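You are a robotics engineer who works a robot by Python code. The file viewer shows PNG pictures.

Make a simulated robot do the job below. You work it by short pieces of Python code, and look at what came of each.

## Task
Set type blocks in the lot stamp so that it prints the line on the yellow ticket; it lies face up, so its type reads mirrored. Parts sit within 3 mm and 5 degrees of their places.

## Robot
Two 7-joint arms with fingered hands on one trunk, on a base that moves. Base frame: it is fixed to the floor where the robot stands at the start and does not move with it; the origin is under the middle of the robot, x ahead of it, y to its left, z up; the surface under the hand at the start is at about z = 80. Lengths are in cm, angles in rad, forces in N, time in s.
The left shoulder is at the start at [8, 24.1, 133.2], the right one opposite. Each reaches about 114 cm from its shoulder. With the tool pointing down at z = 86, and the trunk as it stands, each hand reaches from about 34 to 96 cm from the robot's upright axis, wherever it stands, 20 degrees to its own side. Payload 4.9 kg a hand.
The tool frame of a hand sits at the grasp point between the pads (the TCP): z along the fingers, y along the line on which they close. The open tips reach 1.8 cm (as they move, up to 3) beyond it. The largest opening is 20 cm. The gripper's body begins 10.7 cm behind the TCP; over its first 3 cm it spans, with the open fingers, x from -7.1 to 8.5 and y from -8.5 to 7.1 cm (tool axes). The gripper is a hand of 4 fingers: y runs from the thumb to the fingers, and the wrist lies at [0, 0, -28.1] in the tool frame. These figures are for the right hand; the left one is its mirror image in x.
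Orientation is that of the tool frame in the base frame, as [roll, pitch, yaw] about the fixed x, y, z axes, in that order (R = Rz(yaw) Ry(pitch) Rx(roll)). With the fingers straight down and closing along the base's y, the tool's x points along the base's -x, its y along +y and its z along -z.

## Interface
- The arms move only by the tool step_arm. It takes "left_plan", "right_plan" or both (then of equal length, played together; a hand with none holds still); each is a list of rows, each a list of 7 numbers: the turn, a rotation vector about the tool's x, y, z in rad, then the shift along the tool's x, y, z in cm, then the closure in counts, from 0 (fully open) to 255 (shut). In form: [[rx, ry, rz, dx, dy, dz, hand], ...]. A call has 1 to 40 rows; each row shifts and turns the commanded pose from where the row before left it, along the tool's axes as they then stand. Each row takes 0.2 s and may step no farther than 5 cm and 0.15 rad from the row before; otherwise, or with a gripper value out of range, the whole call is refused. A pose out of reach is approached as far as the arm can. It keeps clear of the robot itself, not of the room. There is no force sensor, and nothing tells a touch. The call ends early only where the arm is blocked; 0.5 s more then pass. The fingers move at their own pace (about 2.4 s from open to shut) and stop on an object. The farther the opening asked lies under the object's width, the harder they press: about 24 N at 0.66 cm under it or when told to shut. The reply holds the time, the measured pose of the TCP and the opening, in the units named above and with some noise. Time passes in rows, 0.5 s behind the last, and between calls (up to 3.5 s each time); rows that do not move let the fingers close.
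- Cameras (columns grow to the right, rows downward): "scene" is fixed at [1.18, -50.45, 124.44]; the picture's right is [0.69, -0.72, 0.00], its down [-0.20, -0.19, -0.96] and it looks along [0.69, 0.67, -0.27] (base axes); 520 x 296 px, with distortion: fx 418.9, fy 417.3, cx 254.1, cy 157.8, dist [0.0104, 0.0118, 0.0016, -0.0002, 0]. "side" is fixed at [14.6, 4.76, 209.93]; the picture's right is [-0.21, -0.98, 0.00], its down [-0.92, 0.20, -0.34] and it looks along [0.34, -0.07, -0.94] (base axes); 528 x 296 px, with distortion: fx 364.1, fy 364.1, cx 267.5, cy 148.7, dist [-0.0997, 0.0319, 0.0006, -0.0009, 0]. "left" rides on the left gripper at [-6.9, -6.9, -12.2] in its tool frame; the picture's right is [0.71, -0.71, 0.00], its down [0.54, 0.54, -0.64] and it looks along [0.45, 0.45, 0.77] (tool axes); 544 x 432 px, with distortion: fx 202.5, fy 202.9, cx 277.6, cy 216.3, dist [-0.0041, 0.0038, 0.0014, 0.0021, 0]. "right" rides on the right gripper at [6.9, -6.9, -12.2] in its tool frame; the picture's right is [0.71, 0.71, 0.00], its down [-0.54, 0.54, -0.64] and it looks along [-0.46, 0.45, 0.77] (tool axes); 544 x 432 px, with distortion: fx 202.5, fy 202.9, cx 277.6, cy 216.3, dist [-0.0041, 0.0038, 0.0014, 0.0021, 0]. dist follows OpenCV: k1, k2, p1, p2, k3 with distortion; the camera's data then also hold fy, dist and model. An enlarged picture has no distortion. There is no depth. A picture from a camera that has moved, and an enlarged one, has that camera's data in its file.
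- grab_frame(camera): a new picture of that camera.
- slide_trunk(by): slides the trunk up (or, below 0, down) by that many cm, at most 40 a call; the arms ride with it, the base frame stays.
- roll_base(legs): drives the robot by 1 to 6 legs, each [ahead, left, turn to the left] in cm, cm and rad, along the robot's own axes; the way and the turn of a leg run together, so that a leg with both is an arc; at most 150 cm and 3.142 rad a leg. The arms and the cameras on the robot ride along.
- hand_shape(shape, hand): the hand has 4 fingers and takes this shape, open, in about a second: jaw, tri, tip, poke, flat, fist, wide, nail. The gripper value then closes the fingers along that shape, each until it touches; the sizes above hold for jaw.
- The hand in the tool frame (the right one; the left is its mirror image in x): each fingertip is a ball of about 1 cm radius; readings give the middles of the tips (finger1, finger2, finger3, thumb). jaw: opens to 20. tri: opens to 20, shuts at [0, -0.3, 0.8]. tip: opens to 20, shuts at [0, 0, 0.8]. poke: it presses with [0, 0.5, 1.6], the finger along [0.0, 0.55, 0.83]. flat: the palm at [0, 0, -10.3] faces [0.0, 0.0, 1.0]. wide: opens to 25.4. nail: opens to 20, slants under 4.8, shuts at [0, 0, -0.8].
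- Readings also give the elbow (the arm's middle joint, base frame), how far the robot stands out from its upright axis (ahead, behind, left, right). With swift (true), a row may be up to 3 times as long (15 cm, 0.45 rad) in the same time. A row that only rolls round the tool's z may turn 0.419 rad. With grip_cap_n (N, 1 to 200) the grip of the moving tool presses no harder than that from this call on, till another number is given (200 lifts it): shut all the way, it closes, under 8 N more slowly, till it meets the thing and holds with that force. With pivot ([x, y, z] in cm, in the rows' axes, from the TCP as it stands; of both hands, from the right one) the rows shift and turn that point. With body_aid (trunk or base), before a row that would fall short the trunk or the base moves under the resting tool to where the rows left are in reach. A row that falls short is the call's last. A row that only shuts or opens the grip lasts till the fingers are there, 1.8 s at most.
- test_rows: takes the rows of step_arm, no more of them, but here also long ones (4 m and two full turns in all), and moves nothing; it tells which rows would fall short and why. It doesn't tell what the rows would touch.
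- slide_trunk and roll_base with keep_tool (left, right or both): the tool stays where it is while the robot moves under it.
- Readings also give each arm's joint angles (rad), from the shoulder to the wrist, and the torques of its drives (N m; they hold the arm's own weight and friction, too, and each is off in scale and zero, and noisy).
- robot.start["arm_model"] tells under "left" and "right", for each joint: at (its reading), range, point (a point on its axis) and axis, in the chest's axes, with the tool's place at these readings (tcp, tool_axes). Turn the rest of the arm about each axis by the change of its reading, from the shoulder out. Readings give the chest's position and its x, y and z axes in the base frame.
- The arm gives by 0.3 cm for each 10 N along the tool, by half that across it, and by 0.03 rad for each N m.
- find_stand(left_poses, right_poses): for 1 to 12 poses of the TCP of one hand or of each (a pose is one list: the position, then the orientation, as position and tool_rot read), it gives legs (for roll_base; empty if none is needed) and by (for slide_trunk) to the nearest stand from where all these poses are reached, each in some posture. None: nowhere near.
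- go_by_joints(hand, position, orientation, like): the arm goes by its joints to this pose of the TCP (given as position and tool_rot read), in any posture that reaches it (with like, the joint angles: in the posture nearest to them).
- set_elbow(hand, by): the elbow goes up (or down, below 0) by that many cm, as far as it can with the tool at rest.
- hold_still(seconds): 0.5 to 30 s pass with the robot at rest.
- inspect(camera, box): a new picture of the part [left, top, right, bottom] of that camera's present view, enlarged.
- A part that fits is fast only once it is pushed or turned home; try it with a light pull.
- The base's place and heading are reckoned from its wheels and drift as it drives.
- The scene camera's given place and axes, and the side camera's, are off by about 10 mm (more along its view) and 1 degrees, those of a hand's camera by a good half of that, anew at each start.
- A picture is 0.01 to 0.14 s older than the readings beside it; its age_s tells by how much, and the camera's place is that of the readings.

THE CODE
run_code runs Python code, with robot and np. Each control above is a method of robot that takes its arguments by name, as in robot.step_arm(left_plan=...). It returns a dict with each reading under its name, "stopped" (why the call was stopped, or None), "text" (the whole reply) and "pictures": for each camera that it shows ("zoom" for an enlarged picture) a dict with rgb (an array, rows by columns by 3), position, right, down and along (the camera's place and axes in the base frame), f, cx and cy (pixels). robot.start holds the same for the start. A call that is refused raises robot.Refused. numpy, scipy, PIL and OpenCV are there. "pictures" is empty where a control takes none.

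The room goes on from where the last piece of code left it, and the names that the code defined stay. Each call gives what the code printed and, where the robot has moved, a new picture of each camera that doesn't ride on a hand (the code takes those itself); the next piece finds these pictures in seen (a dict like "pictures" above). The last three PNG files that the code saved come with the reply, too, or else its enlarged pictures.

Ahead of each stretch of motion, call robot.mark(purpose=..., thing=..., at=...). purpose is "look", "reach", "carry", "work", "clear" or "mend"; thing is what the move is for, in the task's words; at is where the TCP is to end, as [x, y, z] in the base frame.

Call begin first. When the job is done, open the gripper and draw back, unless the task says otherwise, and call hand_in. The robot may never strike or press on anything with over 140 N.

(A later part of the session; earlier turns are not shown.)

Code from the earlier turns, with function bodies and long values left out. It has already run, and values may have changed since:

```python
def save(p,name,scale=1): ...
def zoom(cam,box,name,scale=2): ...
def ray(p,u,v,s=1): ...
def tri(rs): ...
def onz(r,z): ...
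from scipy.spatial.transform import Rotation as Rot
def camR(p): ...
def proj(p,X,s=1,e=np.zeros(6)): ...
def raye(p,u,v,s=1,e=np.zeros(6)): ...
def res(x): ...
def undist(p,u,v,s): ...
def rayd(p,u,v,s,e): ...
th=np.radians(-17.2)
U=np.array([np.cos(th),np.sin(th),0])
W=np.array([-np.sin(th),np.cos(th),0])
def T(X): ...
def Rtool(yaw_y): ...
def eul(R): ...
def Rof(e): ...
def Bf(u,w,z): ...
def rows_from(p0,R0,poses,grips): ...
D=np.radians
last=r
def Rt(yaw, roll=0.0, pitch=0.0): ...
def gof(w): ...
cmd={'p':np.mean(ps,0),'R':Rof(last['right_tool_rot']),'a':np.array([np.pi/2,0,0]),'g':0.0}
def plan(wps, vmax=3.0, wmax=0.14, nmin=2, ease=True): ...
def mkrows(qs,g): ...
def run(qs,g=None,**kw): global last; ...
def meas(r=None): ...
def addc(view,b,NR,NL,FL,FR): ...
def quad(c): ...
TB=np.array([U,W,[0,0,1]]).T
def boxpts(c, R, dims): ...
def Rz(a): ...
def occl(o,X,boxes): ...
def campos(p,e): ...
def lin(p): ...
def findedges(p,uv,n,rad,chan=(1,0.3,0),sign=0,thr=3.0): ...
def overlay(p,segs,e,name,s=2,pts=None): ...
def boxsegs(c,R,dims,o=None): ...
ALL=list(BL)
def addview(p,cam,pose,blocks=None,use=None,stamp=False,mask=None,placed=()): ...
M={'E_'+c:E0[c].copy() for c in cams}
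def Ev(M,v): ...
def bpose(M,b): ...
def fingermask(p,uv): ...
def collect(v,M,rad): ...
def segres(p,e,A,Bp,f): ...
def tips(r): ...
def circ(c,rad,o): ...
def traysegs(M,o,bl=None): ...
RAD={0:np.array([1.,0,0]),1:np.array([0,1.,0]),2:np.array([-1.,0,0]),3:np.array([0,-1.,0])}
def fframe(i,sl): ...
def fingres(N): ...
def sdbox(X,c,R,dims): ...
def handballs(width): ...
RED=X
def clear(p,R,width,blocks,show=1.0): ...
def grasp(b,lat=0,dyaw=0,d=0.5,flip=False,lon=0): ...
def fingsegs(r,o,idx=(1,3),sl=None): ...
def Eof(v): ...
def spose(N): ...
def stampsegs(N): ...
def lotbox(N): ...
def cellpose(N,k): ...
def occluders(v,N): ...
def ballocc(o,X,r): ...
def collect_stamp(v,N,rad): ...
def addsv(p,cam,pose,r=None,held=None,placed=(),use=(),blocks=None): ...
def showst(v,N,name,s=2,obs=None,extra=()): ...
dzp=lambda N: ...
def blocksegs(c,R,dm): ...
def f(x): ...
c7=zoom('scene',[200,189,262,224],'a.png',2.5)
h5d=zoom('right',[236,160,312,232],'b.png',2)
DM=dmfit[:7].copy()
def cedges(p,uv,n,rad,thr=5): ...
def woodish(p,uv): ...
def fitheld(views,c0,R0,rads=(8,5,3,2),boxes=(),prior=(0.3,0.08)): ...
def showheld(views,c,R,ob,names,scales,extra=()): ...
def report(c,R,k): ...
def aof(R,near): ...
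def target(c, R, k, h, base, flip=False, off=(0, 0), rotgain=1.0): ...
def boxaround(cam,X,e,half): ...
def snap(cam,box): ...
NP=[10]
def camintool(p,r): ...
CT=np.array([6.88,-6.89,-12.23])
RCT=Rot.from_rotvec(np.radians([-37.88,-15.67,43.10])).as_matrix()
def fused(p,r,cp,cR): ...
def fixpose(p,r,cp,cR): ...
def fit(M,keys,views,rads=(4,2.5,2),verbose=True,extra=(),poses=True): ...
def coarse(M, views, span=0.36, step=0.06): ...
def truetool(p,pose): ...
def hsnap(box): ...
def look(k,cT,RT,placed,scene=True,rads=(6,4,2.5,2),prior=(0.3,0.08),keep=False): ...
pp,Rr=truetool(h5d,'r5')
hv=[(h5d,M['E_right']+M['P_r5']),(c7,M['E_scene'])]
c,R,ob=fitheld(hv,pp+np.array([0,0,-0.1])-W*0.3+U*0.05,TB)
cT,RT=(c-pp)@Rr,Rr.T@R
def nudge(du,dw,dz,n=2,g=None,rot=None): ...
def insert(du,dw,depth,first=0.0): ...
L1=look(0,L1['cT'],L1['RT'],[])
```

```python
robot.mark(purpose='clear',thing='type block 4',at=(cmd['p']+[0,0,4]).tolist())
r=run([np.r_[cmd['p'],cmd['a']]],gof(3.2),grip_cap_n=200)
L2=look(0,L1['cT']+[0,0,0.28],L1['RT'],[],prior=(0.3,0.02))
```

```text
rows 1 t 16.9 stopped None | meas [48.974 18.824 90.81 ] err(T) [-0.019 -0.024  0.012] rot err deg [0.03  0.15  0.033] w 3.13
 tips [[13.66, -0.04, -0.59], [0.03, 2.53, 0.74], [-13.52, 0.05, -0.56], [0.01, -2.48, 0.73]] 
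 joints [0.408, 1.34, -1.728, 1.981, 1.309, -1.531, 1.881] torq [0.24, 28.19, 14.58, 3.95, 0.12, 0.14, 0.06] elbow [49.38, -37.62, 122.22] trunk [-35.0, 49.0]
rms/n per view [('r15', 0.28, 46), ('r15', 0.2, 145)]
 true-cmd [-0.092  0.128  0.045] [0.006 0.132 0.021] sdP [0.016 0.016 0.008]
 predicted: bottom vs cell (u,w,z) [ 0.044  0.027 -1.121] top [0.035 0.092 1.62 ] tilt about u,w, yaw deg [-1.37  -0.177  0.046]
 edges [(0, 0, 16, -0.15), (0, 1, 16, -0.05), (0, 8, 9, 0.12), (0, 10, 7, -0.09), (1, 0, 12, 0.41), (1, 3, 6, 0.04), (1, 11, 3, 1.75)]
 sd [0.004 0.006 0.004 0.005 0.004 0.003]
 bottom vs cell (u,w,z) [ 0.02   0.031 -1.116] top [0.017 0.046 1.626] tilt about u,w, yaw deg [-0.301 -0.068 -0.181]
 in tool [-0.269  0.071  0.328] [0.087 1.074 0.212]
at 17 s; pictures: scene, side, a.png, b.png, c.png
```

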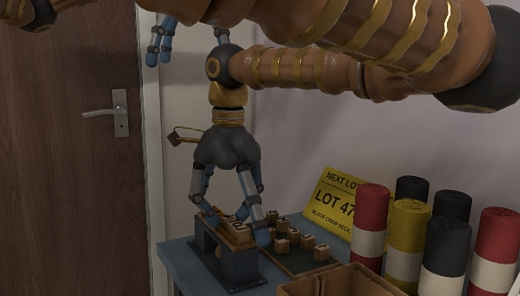

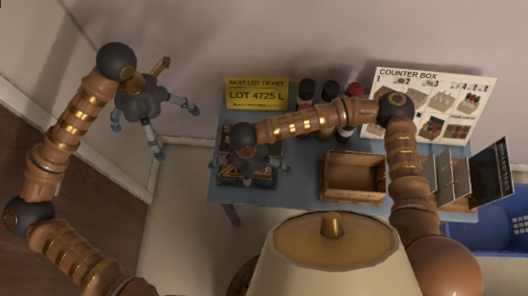

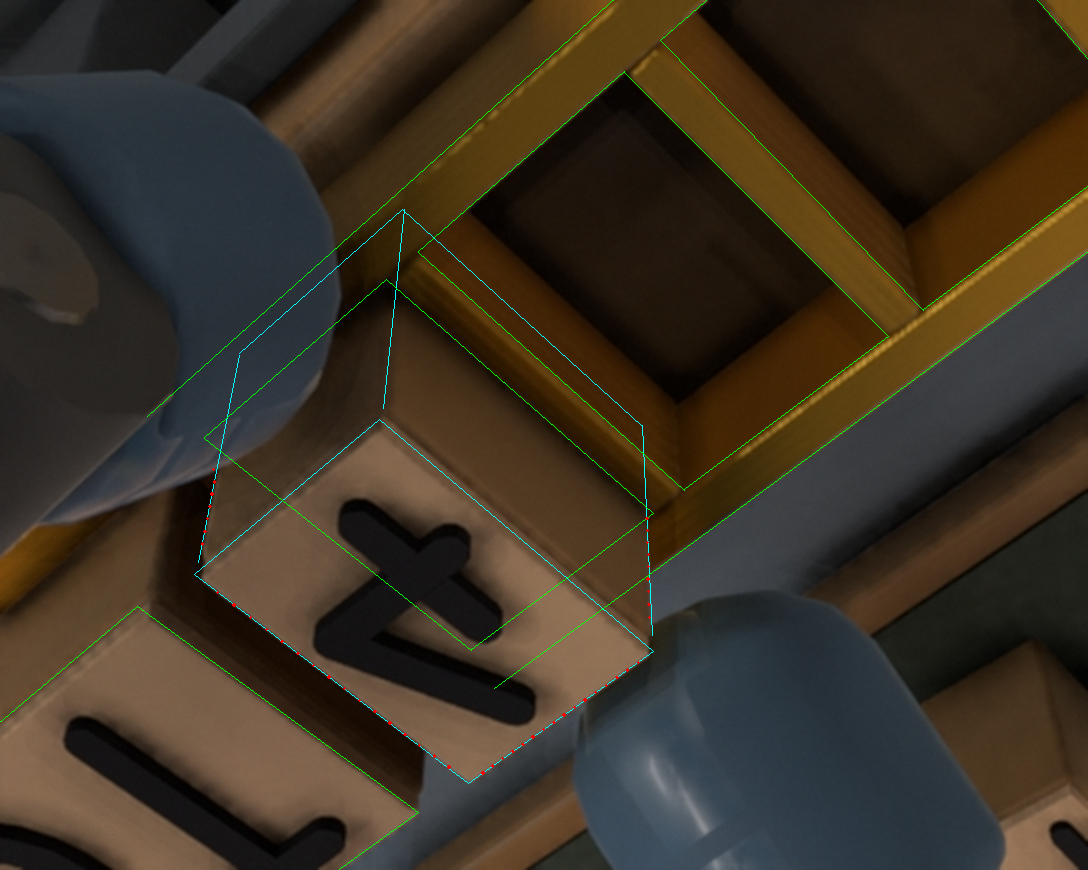

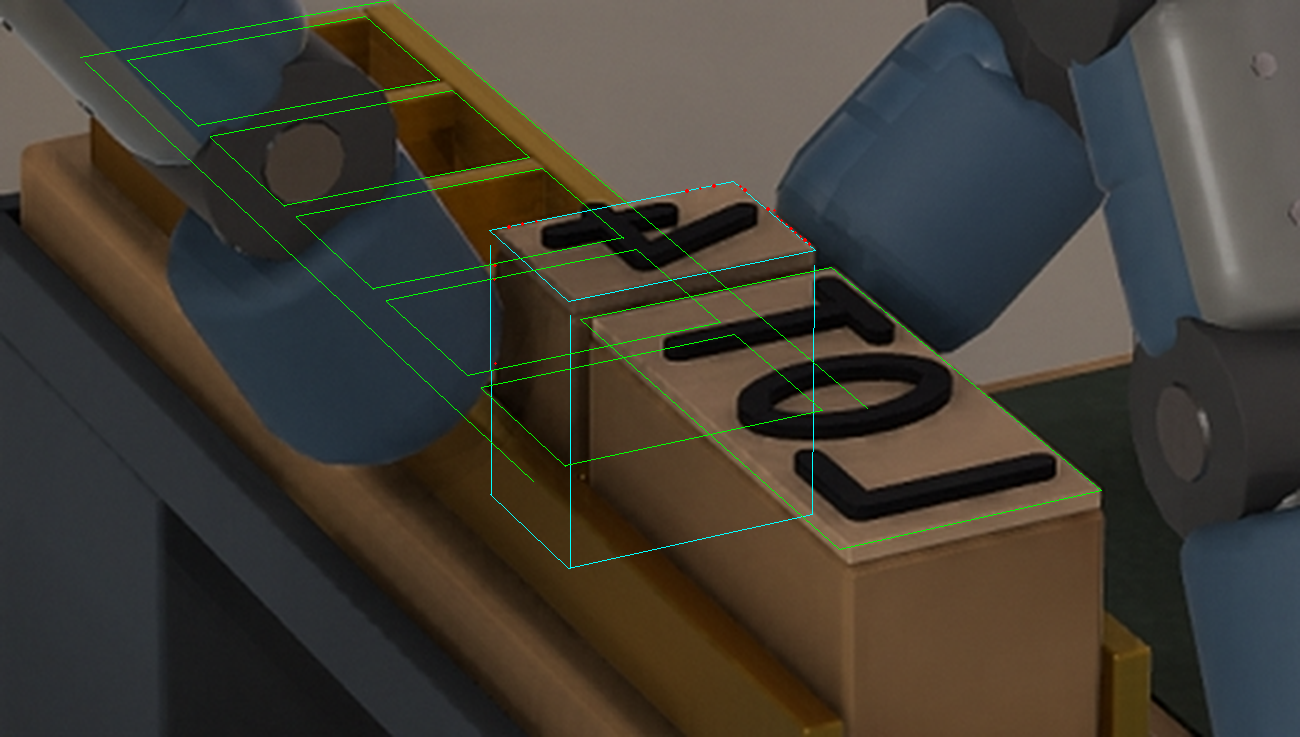

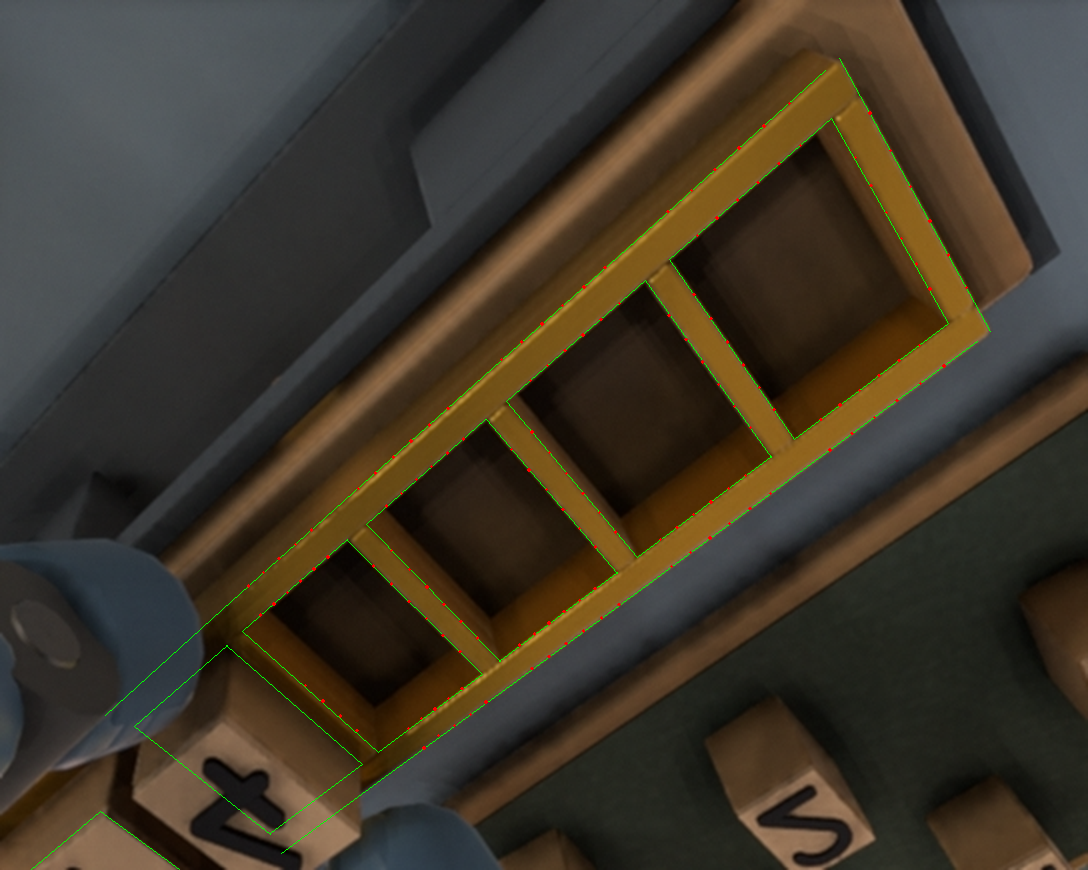

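```python
def grasp(b,lat=0,dyaw=0,d=0.5,flip=False,lon=0,roll=0,pitch=0):
    x=M['b'+b]; c,R=bpose(M,b); a=np.array([th+x[2]+dyaw+(np.pi if flip else 0),roll,pitch])
    return c+R@np.array([lon,lat,-d])-Rt(*a)@np.array([0,0,0.7]),a
TRAY=[b for b in ALL if b!='4']
def stampboxes(placed):
    cs,Rs=spose(M); bx={'frame':(cs+Rs@np.array([0,1.7,0]),Rs,(3.5,16.7,1.2)),'cradle':(cs+Rs@np.array([0,1.7,-1.15]),Rs,(5.4,19,7.7))}
    c,R,dm=lotbox(M); bx['LOT']=(c+[0,0,0.15],R,dm)
    for k in placed: c,R=cellpose(M,k); bx[f'c{k}']=(c+[0,0,1.8],R,(2.6,1.8,2.7))
    return bx
def handballs(width,sidein=0.0):
    out={}
    for i,nm in ((1,'finger'),(3,'thumb')):
        F=fframe(i,D(42)); c=RAD[i]*(width/2+0.92)+np.array([0,0,0.8])+F@np.array([0,-0.3,-0.38]); kn=c-2.4*F[:,2]
        out[nm]=(np.r_[np.linspace(c,kn,13),np.linspace(kn,RAD[i]*7+[0,0,-5],8)],1.28)
    for i,nm in ((0,'side+x'),(2,'side-x')):
        F=fframe(i,D(-34)*(1-sidein)); c=RAD[i]*(14.62-3*sidein)+np.array([0,0,-1.25+1.82*sidein])+F@np.array([0,-0.3,-0.38]); kn=c-2.4*F[:,2]
        out[nm]=(np.r_[np.linspace(c,kn,8),np.linspace(kn,RAD[i]*5.5+[0,0,-13],30)],1.32)
    out['cam']=(np.array([[6.9,-6.9,-12.8],[6.9,-6.9,-14]]),2.2)
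    out['wrist']=(np.array([[0,0,-28.1]]),4.2)
    return out
def leftballs():
    p=np.array(last['left_position']);R=Rof(last['left_tool_rot']); o=[]
    for ft in last['left_fingertips']:
        ft=np.array(ft); u=ft*[1,1,0]/np.linalg.norm(ft[:2]); o+=list(np.linspace(ft+0.3*u,u*10+[0,0,-6],5))+list(np.linspace(u*10+[0,0,-6],u*5.5+[0,0,-13],5))
    return p+np.array(o+[[-6.9,-6.9,-12.5]])@R.T
def pathclear(qs,width,tray,placed,held=None,sidein=(0,),show=0.8,skip=()):
    worst={}; Q=np.r_[[np.r_[cmd['p'],cmd['a']]],qs]; LB=leftballs()
    bx=stampboxes(placed); bx.update({b:(bpose(M,b)[0]+[0,0,0.0],bpose(M,b)[1],M['dims']) for b in tray}); bx['tray']=(Bf(63.6,20.4,80.87),TB,(12,25.4,1)); bx['table']=(Bf(65,-30,80.05),TB,(50,129,3))
    bx['box']=(Bf(51,-18,92.2),TB,(15,22,12))
    tk=TB@Rot.from_rotvec([0,D(27.7),0]).as_matrix(); bx['ticket']=(Bf(83.4,20,92.4),tk,(0.6,24.5,14))
    for i in range(1,len(Q)):
      for t in (0.33,0.67,1):
        q=Q[i-1]+(Q[i]-Q[i-1])*t; R=Rt(*q[3:])
        for si in sidein:
            hb=handballs(width,si)
            if held is not None: hb['block']=(held[0]+boxpts(np.zeros(3),np.eye(3),(2.57,1.77,2.75))@held[1].T,0.0)
            for nm,(C,rad) in hb.items():
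                Xw=q[:3]+C@R.T; ds={o:sdbox(Xw,*b).min()-rad for o,b in bx.items()}
                for o,cc in (('red',RED),('yellow',Bf(68.9,-7.1,98.8)),('black',Bf(78.7,1.2,98.8))):
                    dd=np.stack([np.linalg.norm(Xw[:,:2]-cc[:2],axis=1)-2.95,Xw[:,2]-98.9],1); ds[o]=(np.linalg.norm(np.clip(dd,0,None),axis=1)+np.minimum(dd.max(1),0)).min()-rad
                ds['left']=np.linalg.norm(Xw[:,None]-LB[None],axis=2).min()-rad-1.4-2.0
                for o,d in ds.items():
                    if d<show and d<worst.get((nm,o),(9,))[0]: worst[(nm,o)]=(round(float(d),2),i)
    print('clear:',{f'{a}-{b}':v for (a,b),v in worst.items()})
pg,ag=grasp('2',lat=0.0,roll=D(-6)); pg=pg-Bf(-0.06,0.03,0.05)
p0=cmd['p'].copy();a0=cmd['a'].copy()
qs=plan([(p0+[0,0,2.6],a0),(Bf(53,20,94.6),(a0+ag)/2),(Bf(59.5,22.4,91.0),ag),(pg+[0,0,3],ag),(pg,ag)],vmax=2.4)
for q in qs: print(T(q[:3]),np.degrees(q[3:]).round(1))
pathclear(qs,3.2,TRAY,[0]); print(robot.test_rows(right_plan=mkrows(qs,gof(3.2))[0])['text'])
```

```text
[48.993 18.847 91.526] [-16.3  -1.    0.7]
[48.993 18.847 93.295] [-16.3  -1.    0.7]
[50.811 19.359 94.317] [-16.7  -2.2   0.6]
[52.987 19.996 94.6  ] [-17.2  -3.5   0.4]
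[55.109 20.712 94.177] [-17.6  -4.5   0.2]
[57.053 21.436 93.217] [-17.9  -5.3   0.1]
[58.774 22.109 91.874] [-18.1  -5.9   0. ]
[60.014 22.612 90.036] [-18.2  -6.    0. ]
[60.698 22.904 87.877] [-18.2  -6.    0. ]
[60.81  22.952 85.596] [-18.2  -6.    0. ]
[60.81  22.952 84.223] [-18.2  -6.    0. ]
[60.81  22.952 83.765] [-18.2  -6.    0. ]
clear: {'finger-frame': (0.6, 1), 'finger-c0': (0.44, 1), 'thumb-frame': (0.63, 1), 'thumb-c0': (0.39, 1), 'finger-2': (0.49, 11), 'finger-3': (0.46, 12), 'thumb-2': (0.37, 11), 'finger-M': (0.29, 12)}
every row is in reach
right fingertips at the last pose, as now bent (base frame): [[69.1, 16.9, 83.0], [67.2, 3.1, 83.0], [60.7, -8.9, 85.8], [62.5, 4.6, 83.0]]
at 17 s; pictures: scene, side
```

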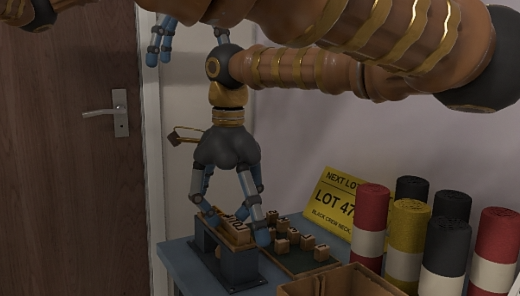

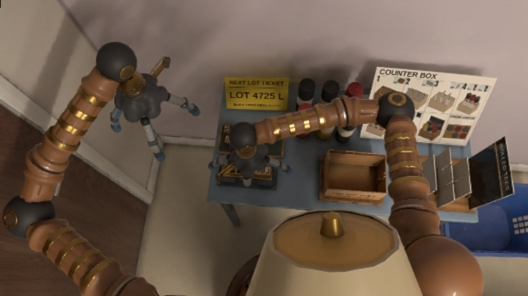

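```python
TBIAS=Bf(-0.04,-0.03,0.07)
pg,ag=grasp('2',lat=-0.05,roll=D(-6)); pg=pg-TBIAS
qs=plan([(p0+[0,0,3.2],a0),(Bf(53,20,95.0),(a0+ag)/2),(Bf(59.7,22.5,91.0),ag),(pg+[0,0,3.5],ag),(pg,ag)],vmax=2.4)
robot.mark(purpose='reach',thing='type block 2',at=pg.tolist())
r=run(qs,gof(3.2))
def lookpick(b,tray,box=[205,140,345,262]):
    NP[0]+=1; pose=f'r{NP[0]}'; h=hsnap(box); h2_=hsnap([290,60,470,260])
    vs=[dict(p=x,cam='right',pose=pose,blocks=list(tray),use=None,stamp=False,mask=None,placed=[]) for x in (h,h2_)]
    M['P_'+pose]=np.zeros(6); fit(M,[],vs,rads=(8,5,3)); N=dict(M); fit(N,['b'+x for x in tray],vs,rads=(4,2.5),poses=False)
    print(' moved:',{x:np.round(N['b'+x]-M['b'+x],2).tolist() for x in tray if np.abs(N['b'+x]-M['b'+x]).max()>0.03})
    pp,Rr=truetool(h,pose); print(' true-cmd',T(pp-cmd['p'])); c,R=bpose(N,b); print(' block in tool',(c-pp)@Rr, 'clear',clear(pp,Rr,last['right_width'],tray))
    e=M['E_right']+M['P_'+pose]; overlay(h,traysegs(N,campos(h,e),tray),e,'a.png',2)
    save(snap('scene',boxaround('scene',c-[0,0,0.5],M['E_scene'],(40,24))),'b.png',2.5)
    return dict(cT=(c-pp)@Rr,RT=Rr.T@R,vs=vs,N=N,tool=(pp,Rr))
G=lookpick('2',TRAY)
```

```text
rows 12 t 19.7 stopped None | meas [60.657 23.016 83.72 ] err(T) [-0.132  0.054 -0.025] rot err deg [-0.201 -0.073  0.044] w 3.3
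 tips [[14.6, 0.04, -1.29], [0.01, 2.69, 0.81], [-14.62, 0.01, -1.31], [-0.11, -2.51, 0.81]] 
 joints [0.26, 1.302, -1.749, 1.515, 1.306, -1.487, 1.62] torq [0.03, 32.89, 13.51, 4.24, -0.07, -0.08, -0.03] elbow [50.42, -31.12, 120.75] trunk [-35.0, 49.0]
rms/n per view [('r16', 0.56, 128), ('r16', 0.73, 123)]
rms/n per view [('r16', 0.32, 155), ('r16', 0.33, 138)]
 moved: {'2': [0.17, -0.21, 0.03]}
 true-cmd [-0.054 -0.009 -0.059]
 block in tool [-0.246  0.193  0.094] clear finger-2:0.47 finger-3:0.46 finger-M:0.27 thumb-2:0.50
at 20 s; pictures: scene, side, a.png, b.png
```

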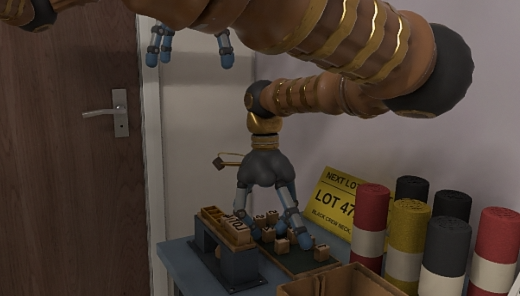

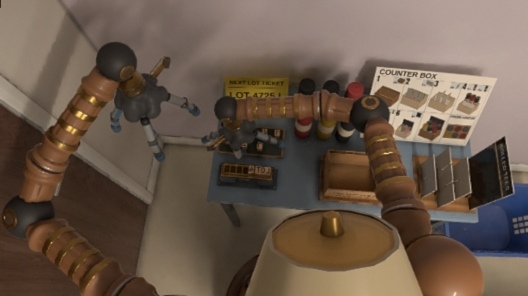

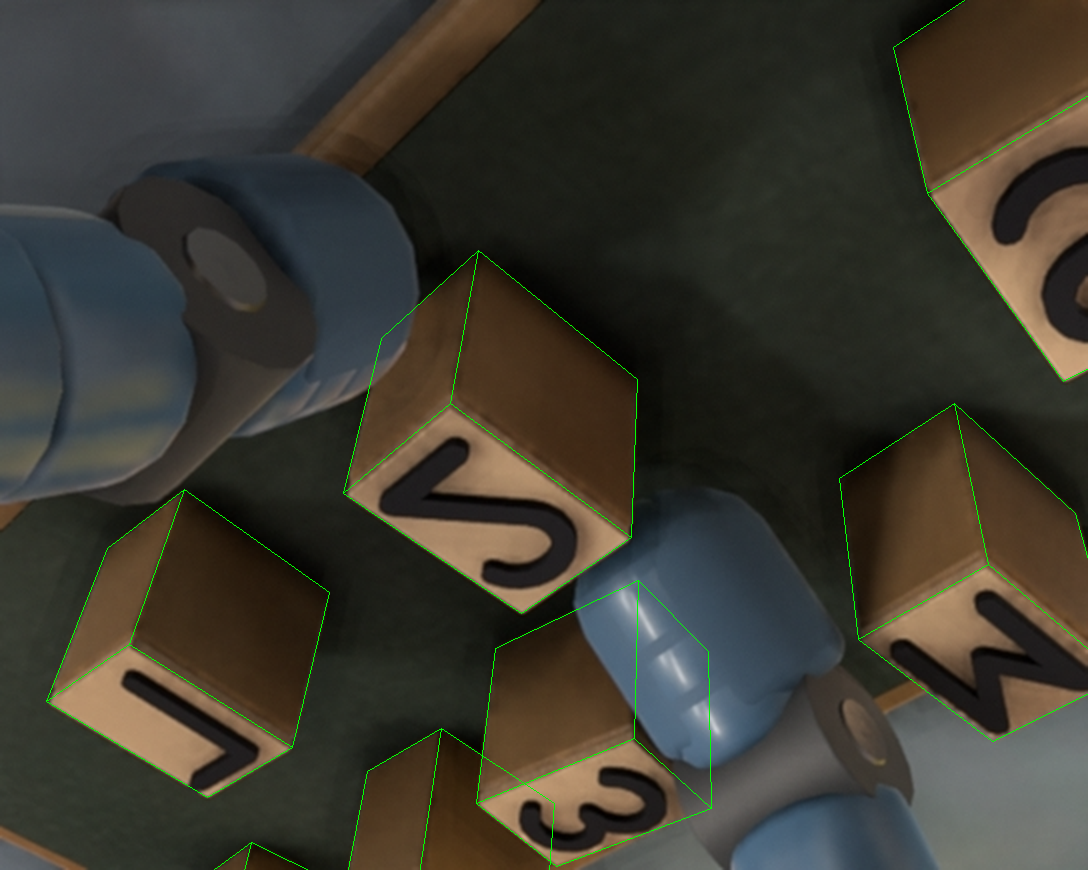

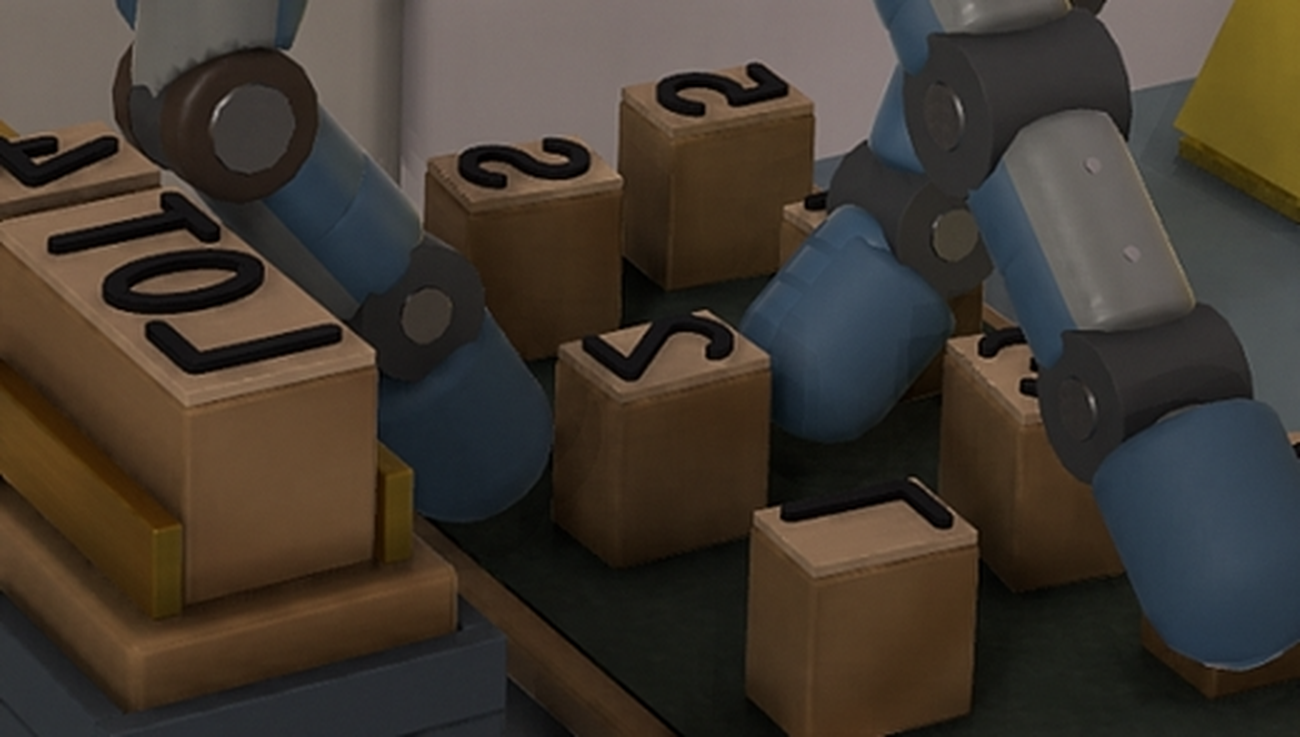

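```python
M['b2']=G['N']['b2']
p1=cmd['p']+Bf(0.1,-0.12,0.03)
r=run([np.r_[p1,cmd['a']]]*3,[gof(3.2),gof(2.1),gof(2.1)])
save(snap('right',[205,140,345,262]),'a.png',2)
```

```text
rows 3 t 21.2 stopped None | meas [61.017 22.866 83.8  ] err(T) [0.128 0.023 0.025] rot err deg [-0.201 -0.016  0.044] w 2.54
 tips [[12.89, 0.05, -0.1], [0.02, 2.03, 0.69], [-12.93, 0.0, -0.13], [-0.07, -1.94, 0.7]] 
 joints [0.264, 1.302, -1.747, 1.515, 1.306, -1.487, 1.618] torq [-1.14, 34.25, 13.78, 3.67, -0.13, -0.31, -0.01] elbow [50.46, -31.42, 121.02] trunk [-35.0, 49.0]
at 21 s; pictures: scene, side, a.png
```

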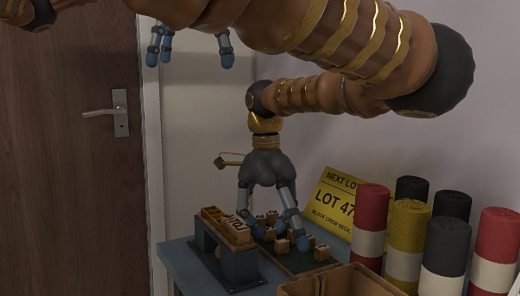

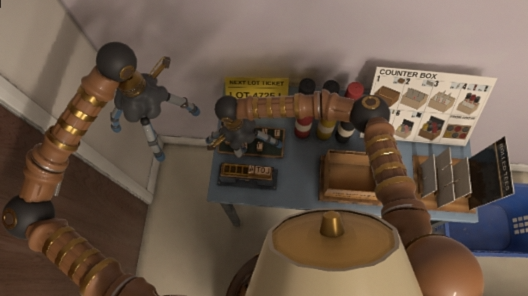

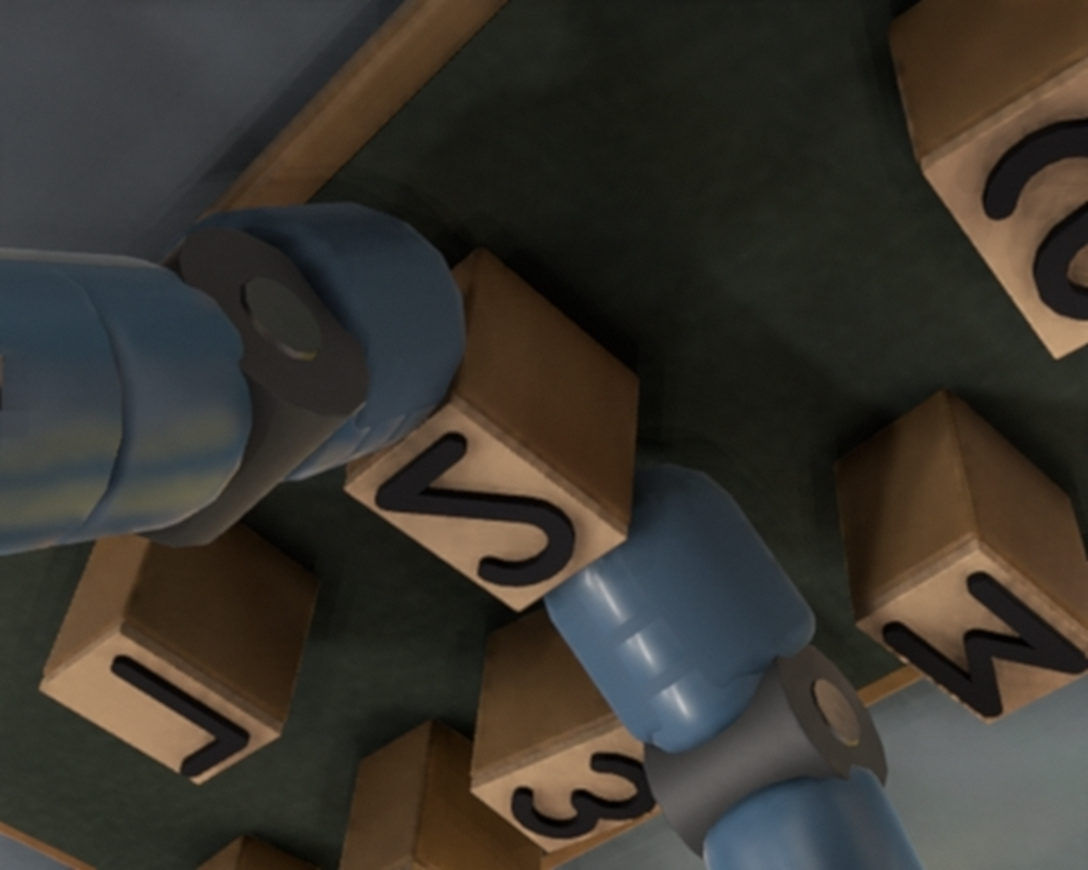

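```python
def refit_stamp(placed,apply=True):
    vs=[dict(p=snap('scene',[190,200,276,250]),cam='scene',pose='c',blocks=[],use=[],stamp=True,mask=None,placed=list(placed),r=last),dict(p=snap('side',[211,153,287,195]),cam='side',pose='s',blocks=[],use=[],stamp=True,mask=None,placed=list(placed),r=last)]
    N=dict(M); z0=M['S'][3]; obs,sd=fit(N,['S'],vs,rads=(4,2.5),extra=[lambda N:np.array([(N['S'][3]-z0)/0.003])]); print(' stamp moved',N['S']-M['S'],sd['S'])
    showst(vs[0],N,'c.png',2.5,obs=obs[id(vs[0])])
    if apply: M['S']=N['S']
refit_stamp([0])
TRAY.remove('2'); PLACED=[0]
cT2=np.array([-0.13,0.09,0.07]); RT2=G['RT']
def hover(cT,RT,k,h,bias=Bf(-0.08,0.05,0.05),near=None):
    cc,Rs=cellpose(M,k); Rr=Rs@RT.T; p=cc+Rs@np.array([0,0,h+DM[2]])-Rr@cT
    return p-bias,aof(Rr,cmd['a'] if near is None else near)
ph,ah=hover(cT2,RT2,2,0.45); print(T(ph),np.degrees(ah))
p0=cmd['p'].copy();a0=cmd['a'].copy()
qs=plan([(p0+[0,0,3.6],a0),(Bf(58.5,22.6,92.5),a0),(Bf(53.5,22.6,94.8),ah),(ph+[0,0,1.6],ah),(ph,ah)],vmax=2.4)
for q in qs: print(T(q[:3]),np.degrees(q[3:]).round(1))
pathclear(qs,2.4,TRAY,PLACED,held=(cT2,RT2),sidein=(0.5,1)); print(robot.test_rows(right_plan=mkrows(qs,cmd['g'])[0])['text'])
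```

```text
rms/n per view [('c', 0.3, 123), ('s', 0.26, 168)]
 stamp moved [ 0.038 -0.004 -0.001 -0.   ] [0.006 0.005 0.001 0.003]
[49.015 23.135 92.089] [-19.185  -6.108  -0.126]
[60.889 22.842 84.463] [-18.2  -6.    0. ]
[60.889 22.842 86.135] [-18.2  -6.    0. ]
[60.79  22.831 88.291] [-18.2  -6.    0. ]
[60.048 22.747 90.314] [-18.2  -6.    0. ]
[58.859 22.629 92.111] [-18.2  -6.    0. ]
[57.214 22.547 93.499] [-18.4  -6.   -0. ]
[55.277 22.544 94.453] [-18.9  -6.1  -0.1]
[53.158 22.622 94.793] [-19.2  -6.1  -0.1]
[51.023 22.855 94.553] [-19.2  -6.1  -0.1]
[49.05  23.129 93.812] [-19.2  -6.1  -0.1]
[49.015 23.135 92.521] [-19.2  -6.1  -0.1]
[49.015 23.135 92.089] [-19.2  -6.1  -0.1]
clear: {'finger-3': (0.48, 1), 'finger-M': (0.56, 1), 'block-tray': (0.32, 1), 'block-frame': (0.39, 12)}
every row is in reach
right fingertips at the last pose, as now bent (base frame): [[57.9, 19.7, 90.8], [55.5, 6.9, 91.4], [49.4, -4.5, 93.6], [51.8, 8.1, 91.4]]
at 21 s; pictures: scene, side, c.png
```

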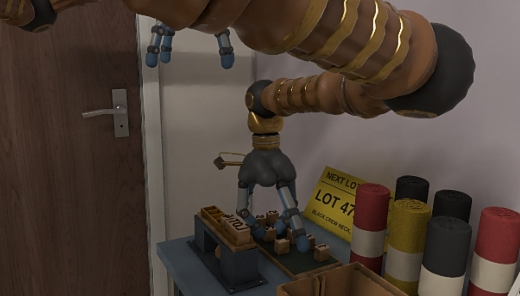

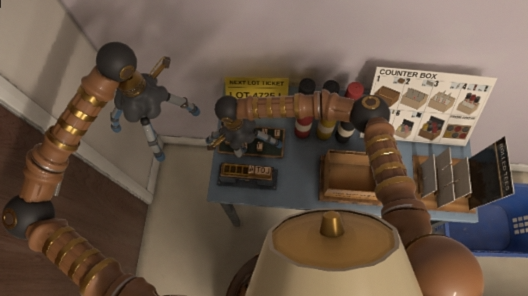

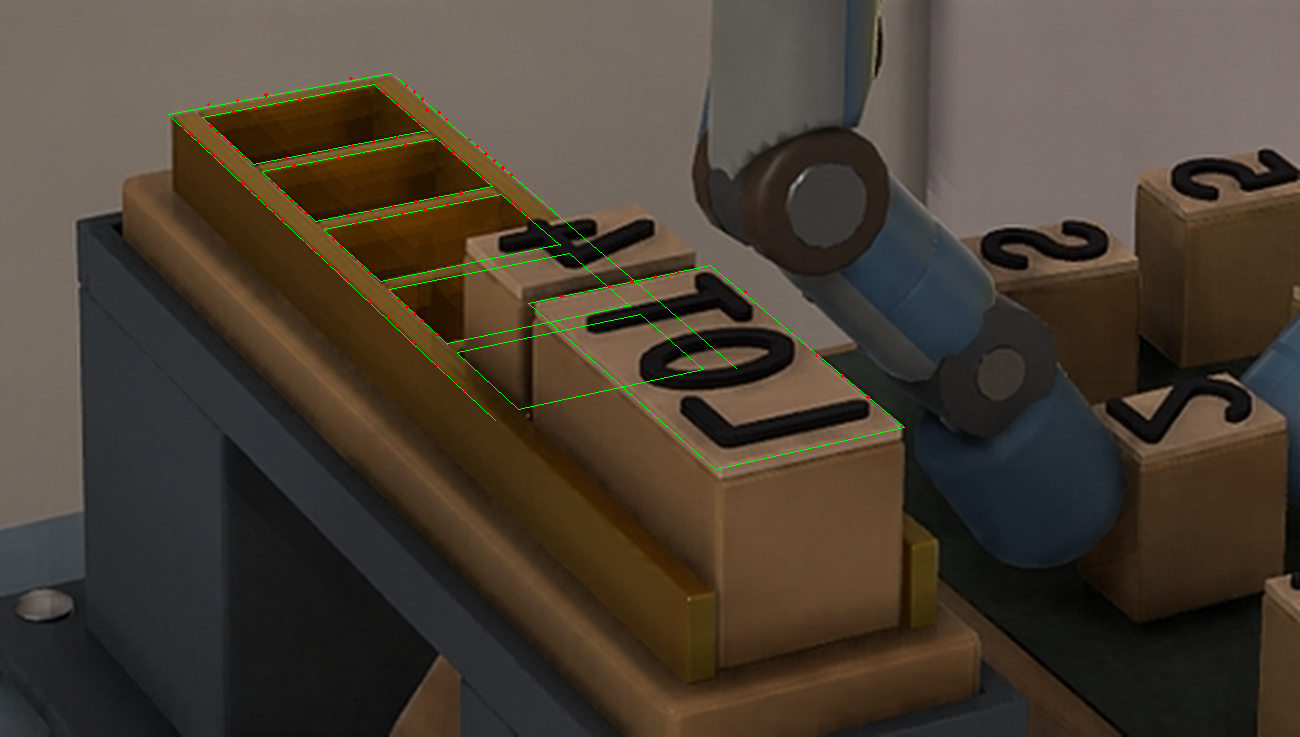

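```python
robot.mark(purpose='carry',thing='type block 2',at=(ph-[0,0,1.35]).tolist())
r=run(qs)
L1=look(2,cT2,RT2,PLACED,rads=(12,8,5,3,2))
```

```text
rows 12 t 24.0 stopped None | meas [49.047 23.118 92.2  ] err(T) [ 0.033 -0.017  0.111] rot err deg [-0.219 -0.022 -0.231] w 2.51
 tips [[11.6, 0.04, 0.64], [0.02, 2.03, 0.69], [-11.63, 0.09, 0.6], [-0.07, -1.94, 0.7]] 
 joints [0.251, 1.368, -1.691, 1.84, 1.372, -1.613, 1.937] torq [0.18, 30.46, 15.03, 4.61, -0.22, -0.06, 0.17] elbow [51.19, -31.05, 123.86] trunk [-35.0, 49.0]
rms/n per view [('r17', 0.16, 44), ('r17', 0.15, 84)]
 true-cmd [ 0.005  0.069 -0.02 ] [-0.178  0.008 -0.121] sdP [0.017 0.019 0.011]
 predicted: bottom vs cell (u,w,z) [0.094 0.02  0.381] top [0.086 0.02  3.122] tilt about u,w, yaw deg [ 0.003 -0.164  0.14 ]
 edges [(0, 0, 16, 0.11), (0, 1, 16, 0.1), (0, 6, 5, 0.17), (0, 7, 16, 0.07), (0, 8, 16, -0.06), (1, 0, 10, -0.49), (1, 3, 6, -0.16), (1, 5, 6, -0.6), (1, 6, 15, 0.1), (1, 9, 16, 0.21), (1, 11, 3, -0.32)]
 sd [0.004 0.004 0.003 0.002 0.002 0.002]
 bottom vs cell (u,w,z) [ 0.145 -0.014  0.375] top [ 0.12  -0.06   3.116] tilt about u,w, yaw deg [ 0.963 -0.515 -0.438]
 in tool [-0.207  0.127  0.085] [-0.261  0.967  0.612]
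at 24 s; pictures: scene, side, a.png, b.png, c.png
```

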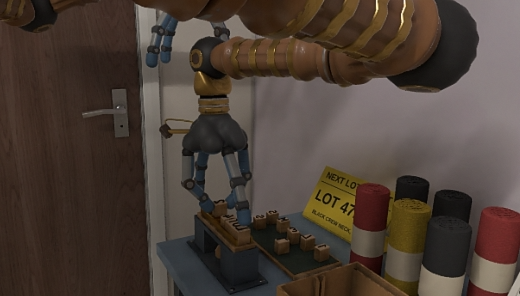

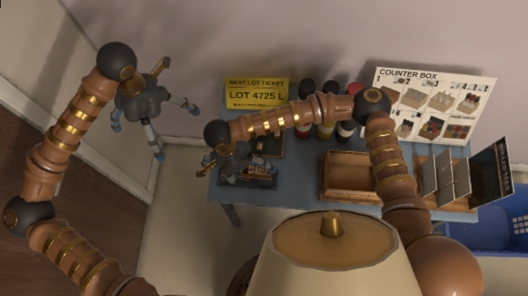

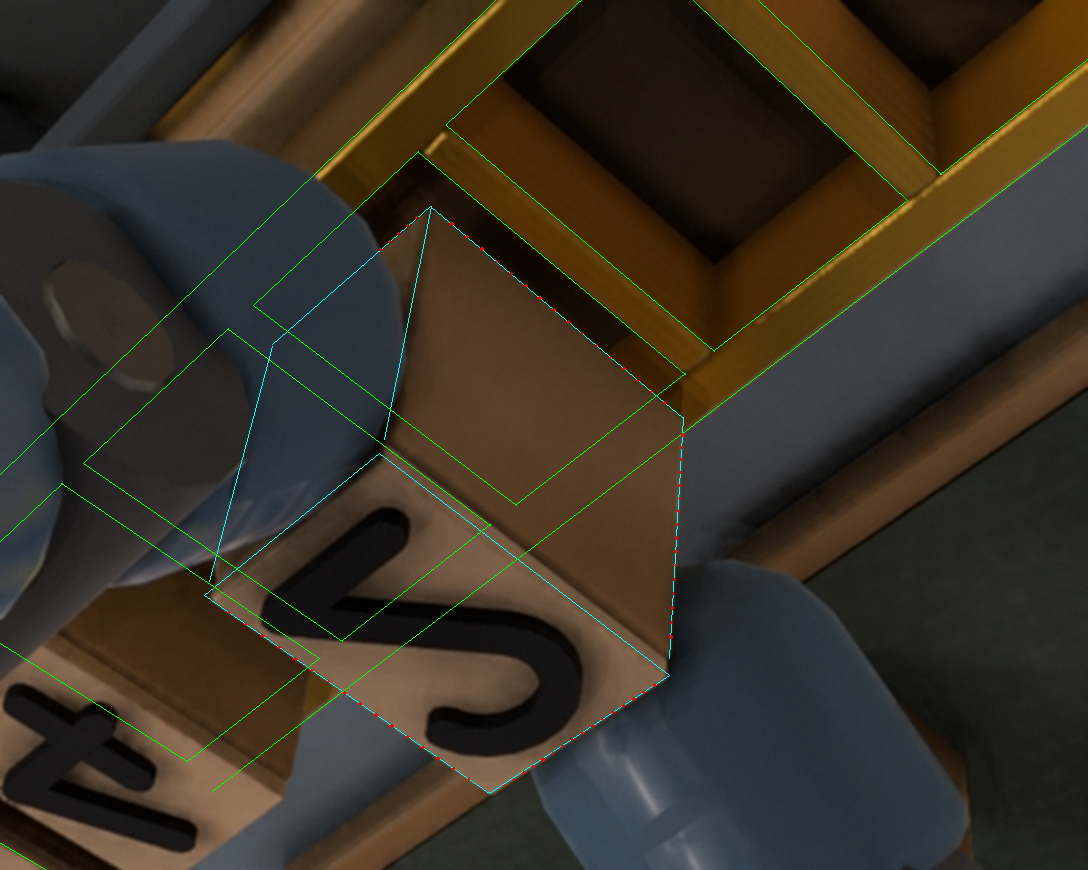

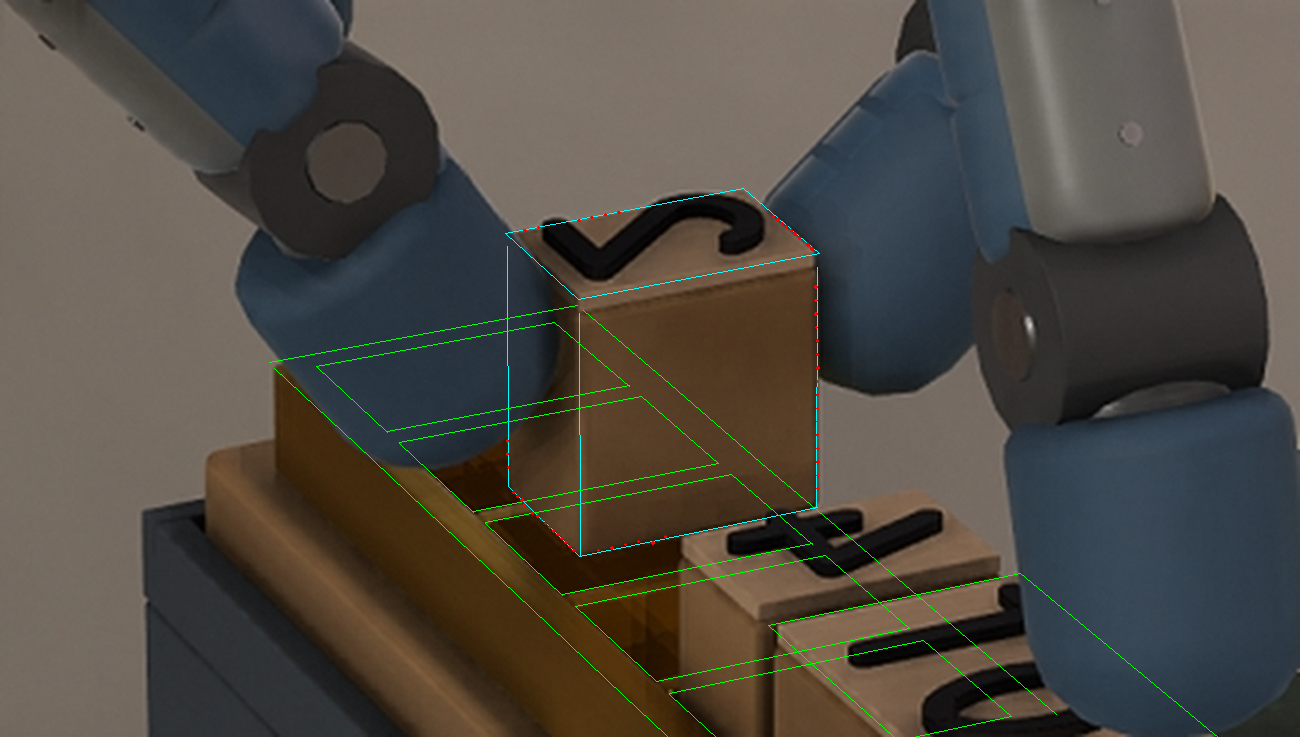

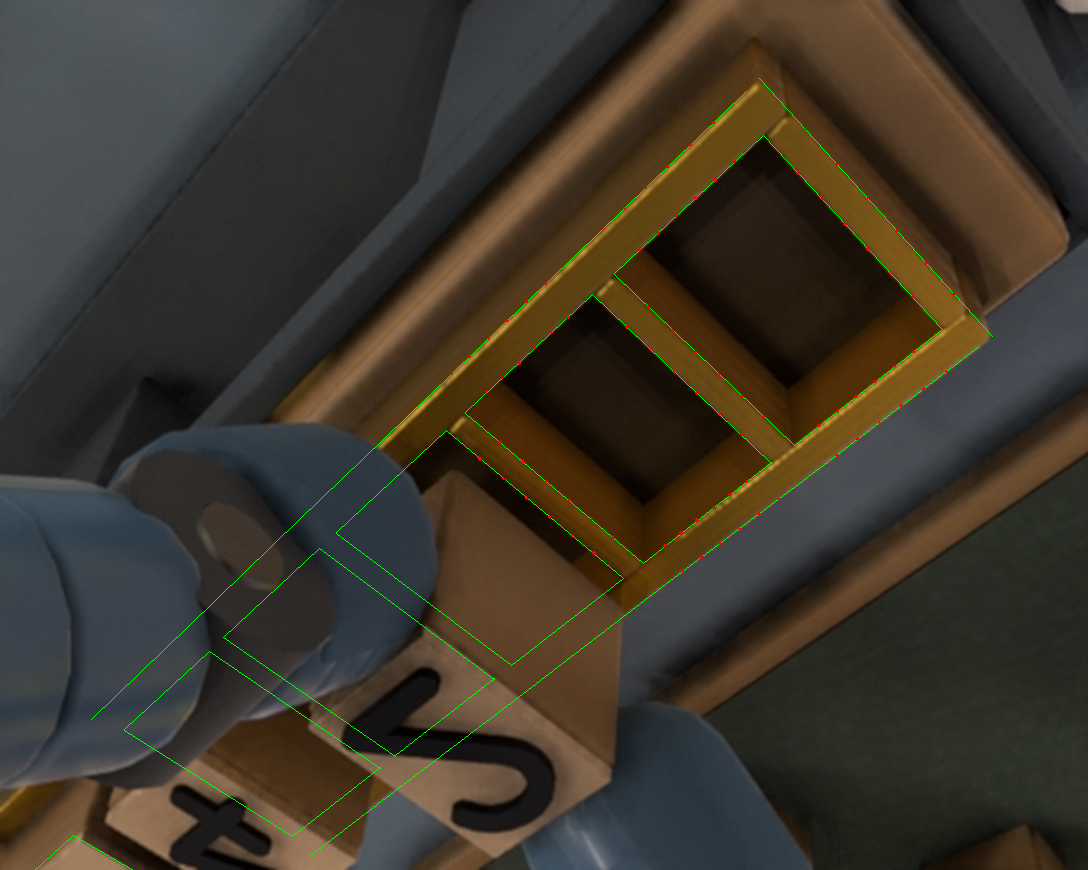

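```python
def align(Lk,k,h,n=2,rotgain=0.8):
    pp,Rr=Lk['tool']; pt,at=target(Lk['c'],Lk['R'],k,h,(pp,Rr),rotgain=rotgain)
    p=cmd['p']+(pt-pp); a=aof(Rt(*at)@Rr.T@cmd['R'],cmd['a'])
    q0=np.r_[cmd['p'],cmd['a']];q1=np.r_[p,a]; qs=[q0+(q1-q0)*(i+1)/n for i in range(n)]
    qs[0][:2]=q0[:2]+(q1-q0)[:2]*min(1,1.6/n); qs[0][3:]=q0[3:]+(q1-q0)[3:]*min(1,1.6/n)
    return run(qs)
align(L1,2,0.12)
L1=look(2,L1['cT'],L1['RT'],PLACED)
```

```text
rows 2 t 24.6 stopped None | meas [48.959 22.996 91.97 ] err(T) [ 0.071 -0.19   0.138] rot err deg [-0.341  0.357  0.161] w 2.51
 tips [[11.6, 0.04, 0.64], [0.02, 2.03, 0.69], [-11.63, 0.09, 0.6], [-0.07, -1.94, 0.7]] 
 joints [0.244, 1.365, -1.693, 1.831, 1.375, -1.616, 1.936] torq [-0.25, 29.71, 15.95, 4.19, -0.13, -0.11, 0.01] elbow [51.14, -30.78, 123.45] trunk [-35.0, 49.0]
rms/n per view [('r18', 0.32, 44), ('r18', 0.13, 81)]
 true-cmd [-0.034  0.067  0.065] [-0.266  0.294  0.215] sdP [0.017 0.019 0.011]
 predicted: bottom vs cell (u,w,z) [-0.034  0.011  0.204] top [-0.045 -0.012  2.945] tilt about u,w, yaw deg [ 0.475 -0.236 -0.412]
 edges [(0, 0, 16, 0.18), (0, 1, 16, 0.07), (0, 6, 5, 0.06), (0, 7, 16, 0.07), (0, 8, 16, -0.09), (1, 0, 10, -0.52), (1, 3, 5, -0.43), (1, 5, 7, -0.61), (1, 6, 16, 0.18), (1, 9, 15, 0.31), (1, 11, 3, 0.01)]
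 sd [0.004 0.005 0.003 0.002 0.002 0.002]
 bottom vs cell (u,w,z) [-0.039  0.015  0.221] top [-0.061  0.007  2.962] tilt about u,w, yaw deg [ 0.173 -0.462 -0.402]
 in tool [-0.191  0.11   0.066] [-0.232 -0.297  0.019]
at 25 s; pictures: scene, side, a.png, b.png, c.png
```

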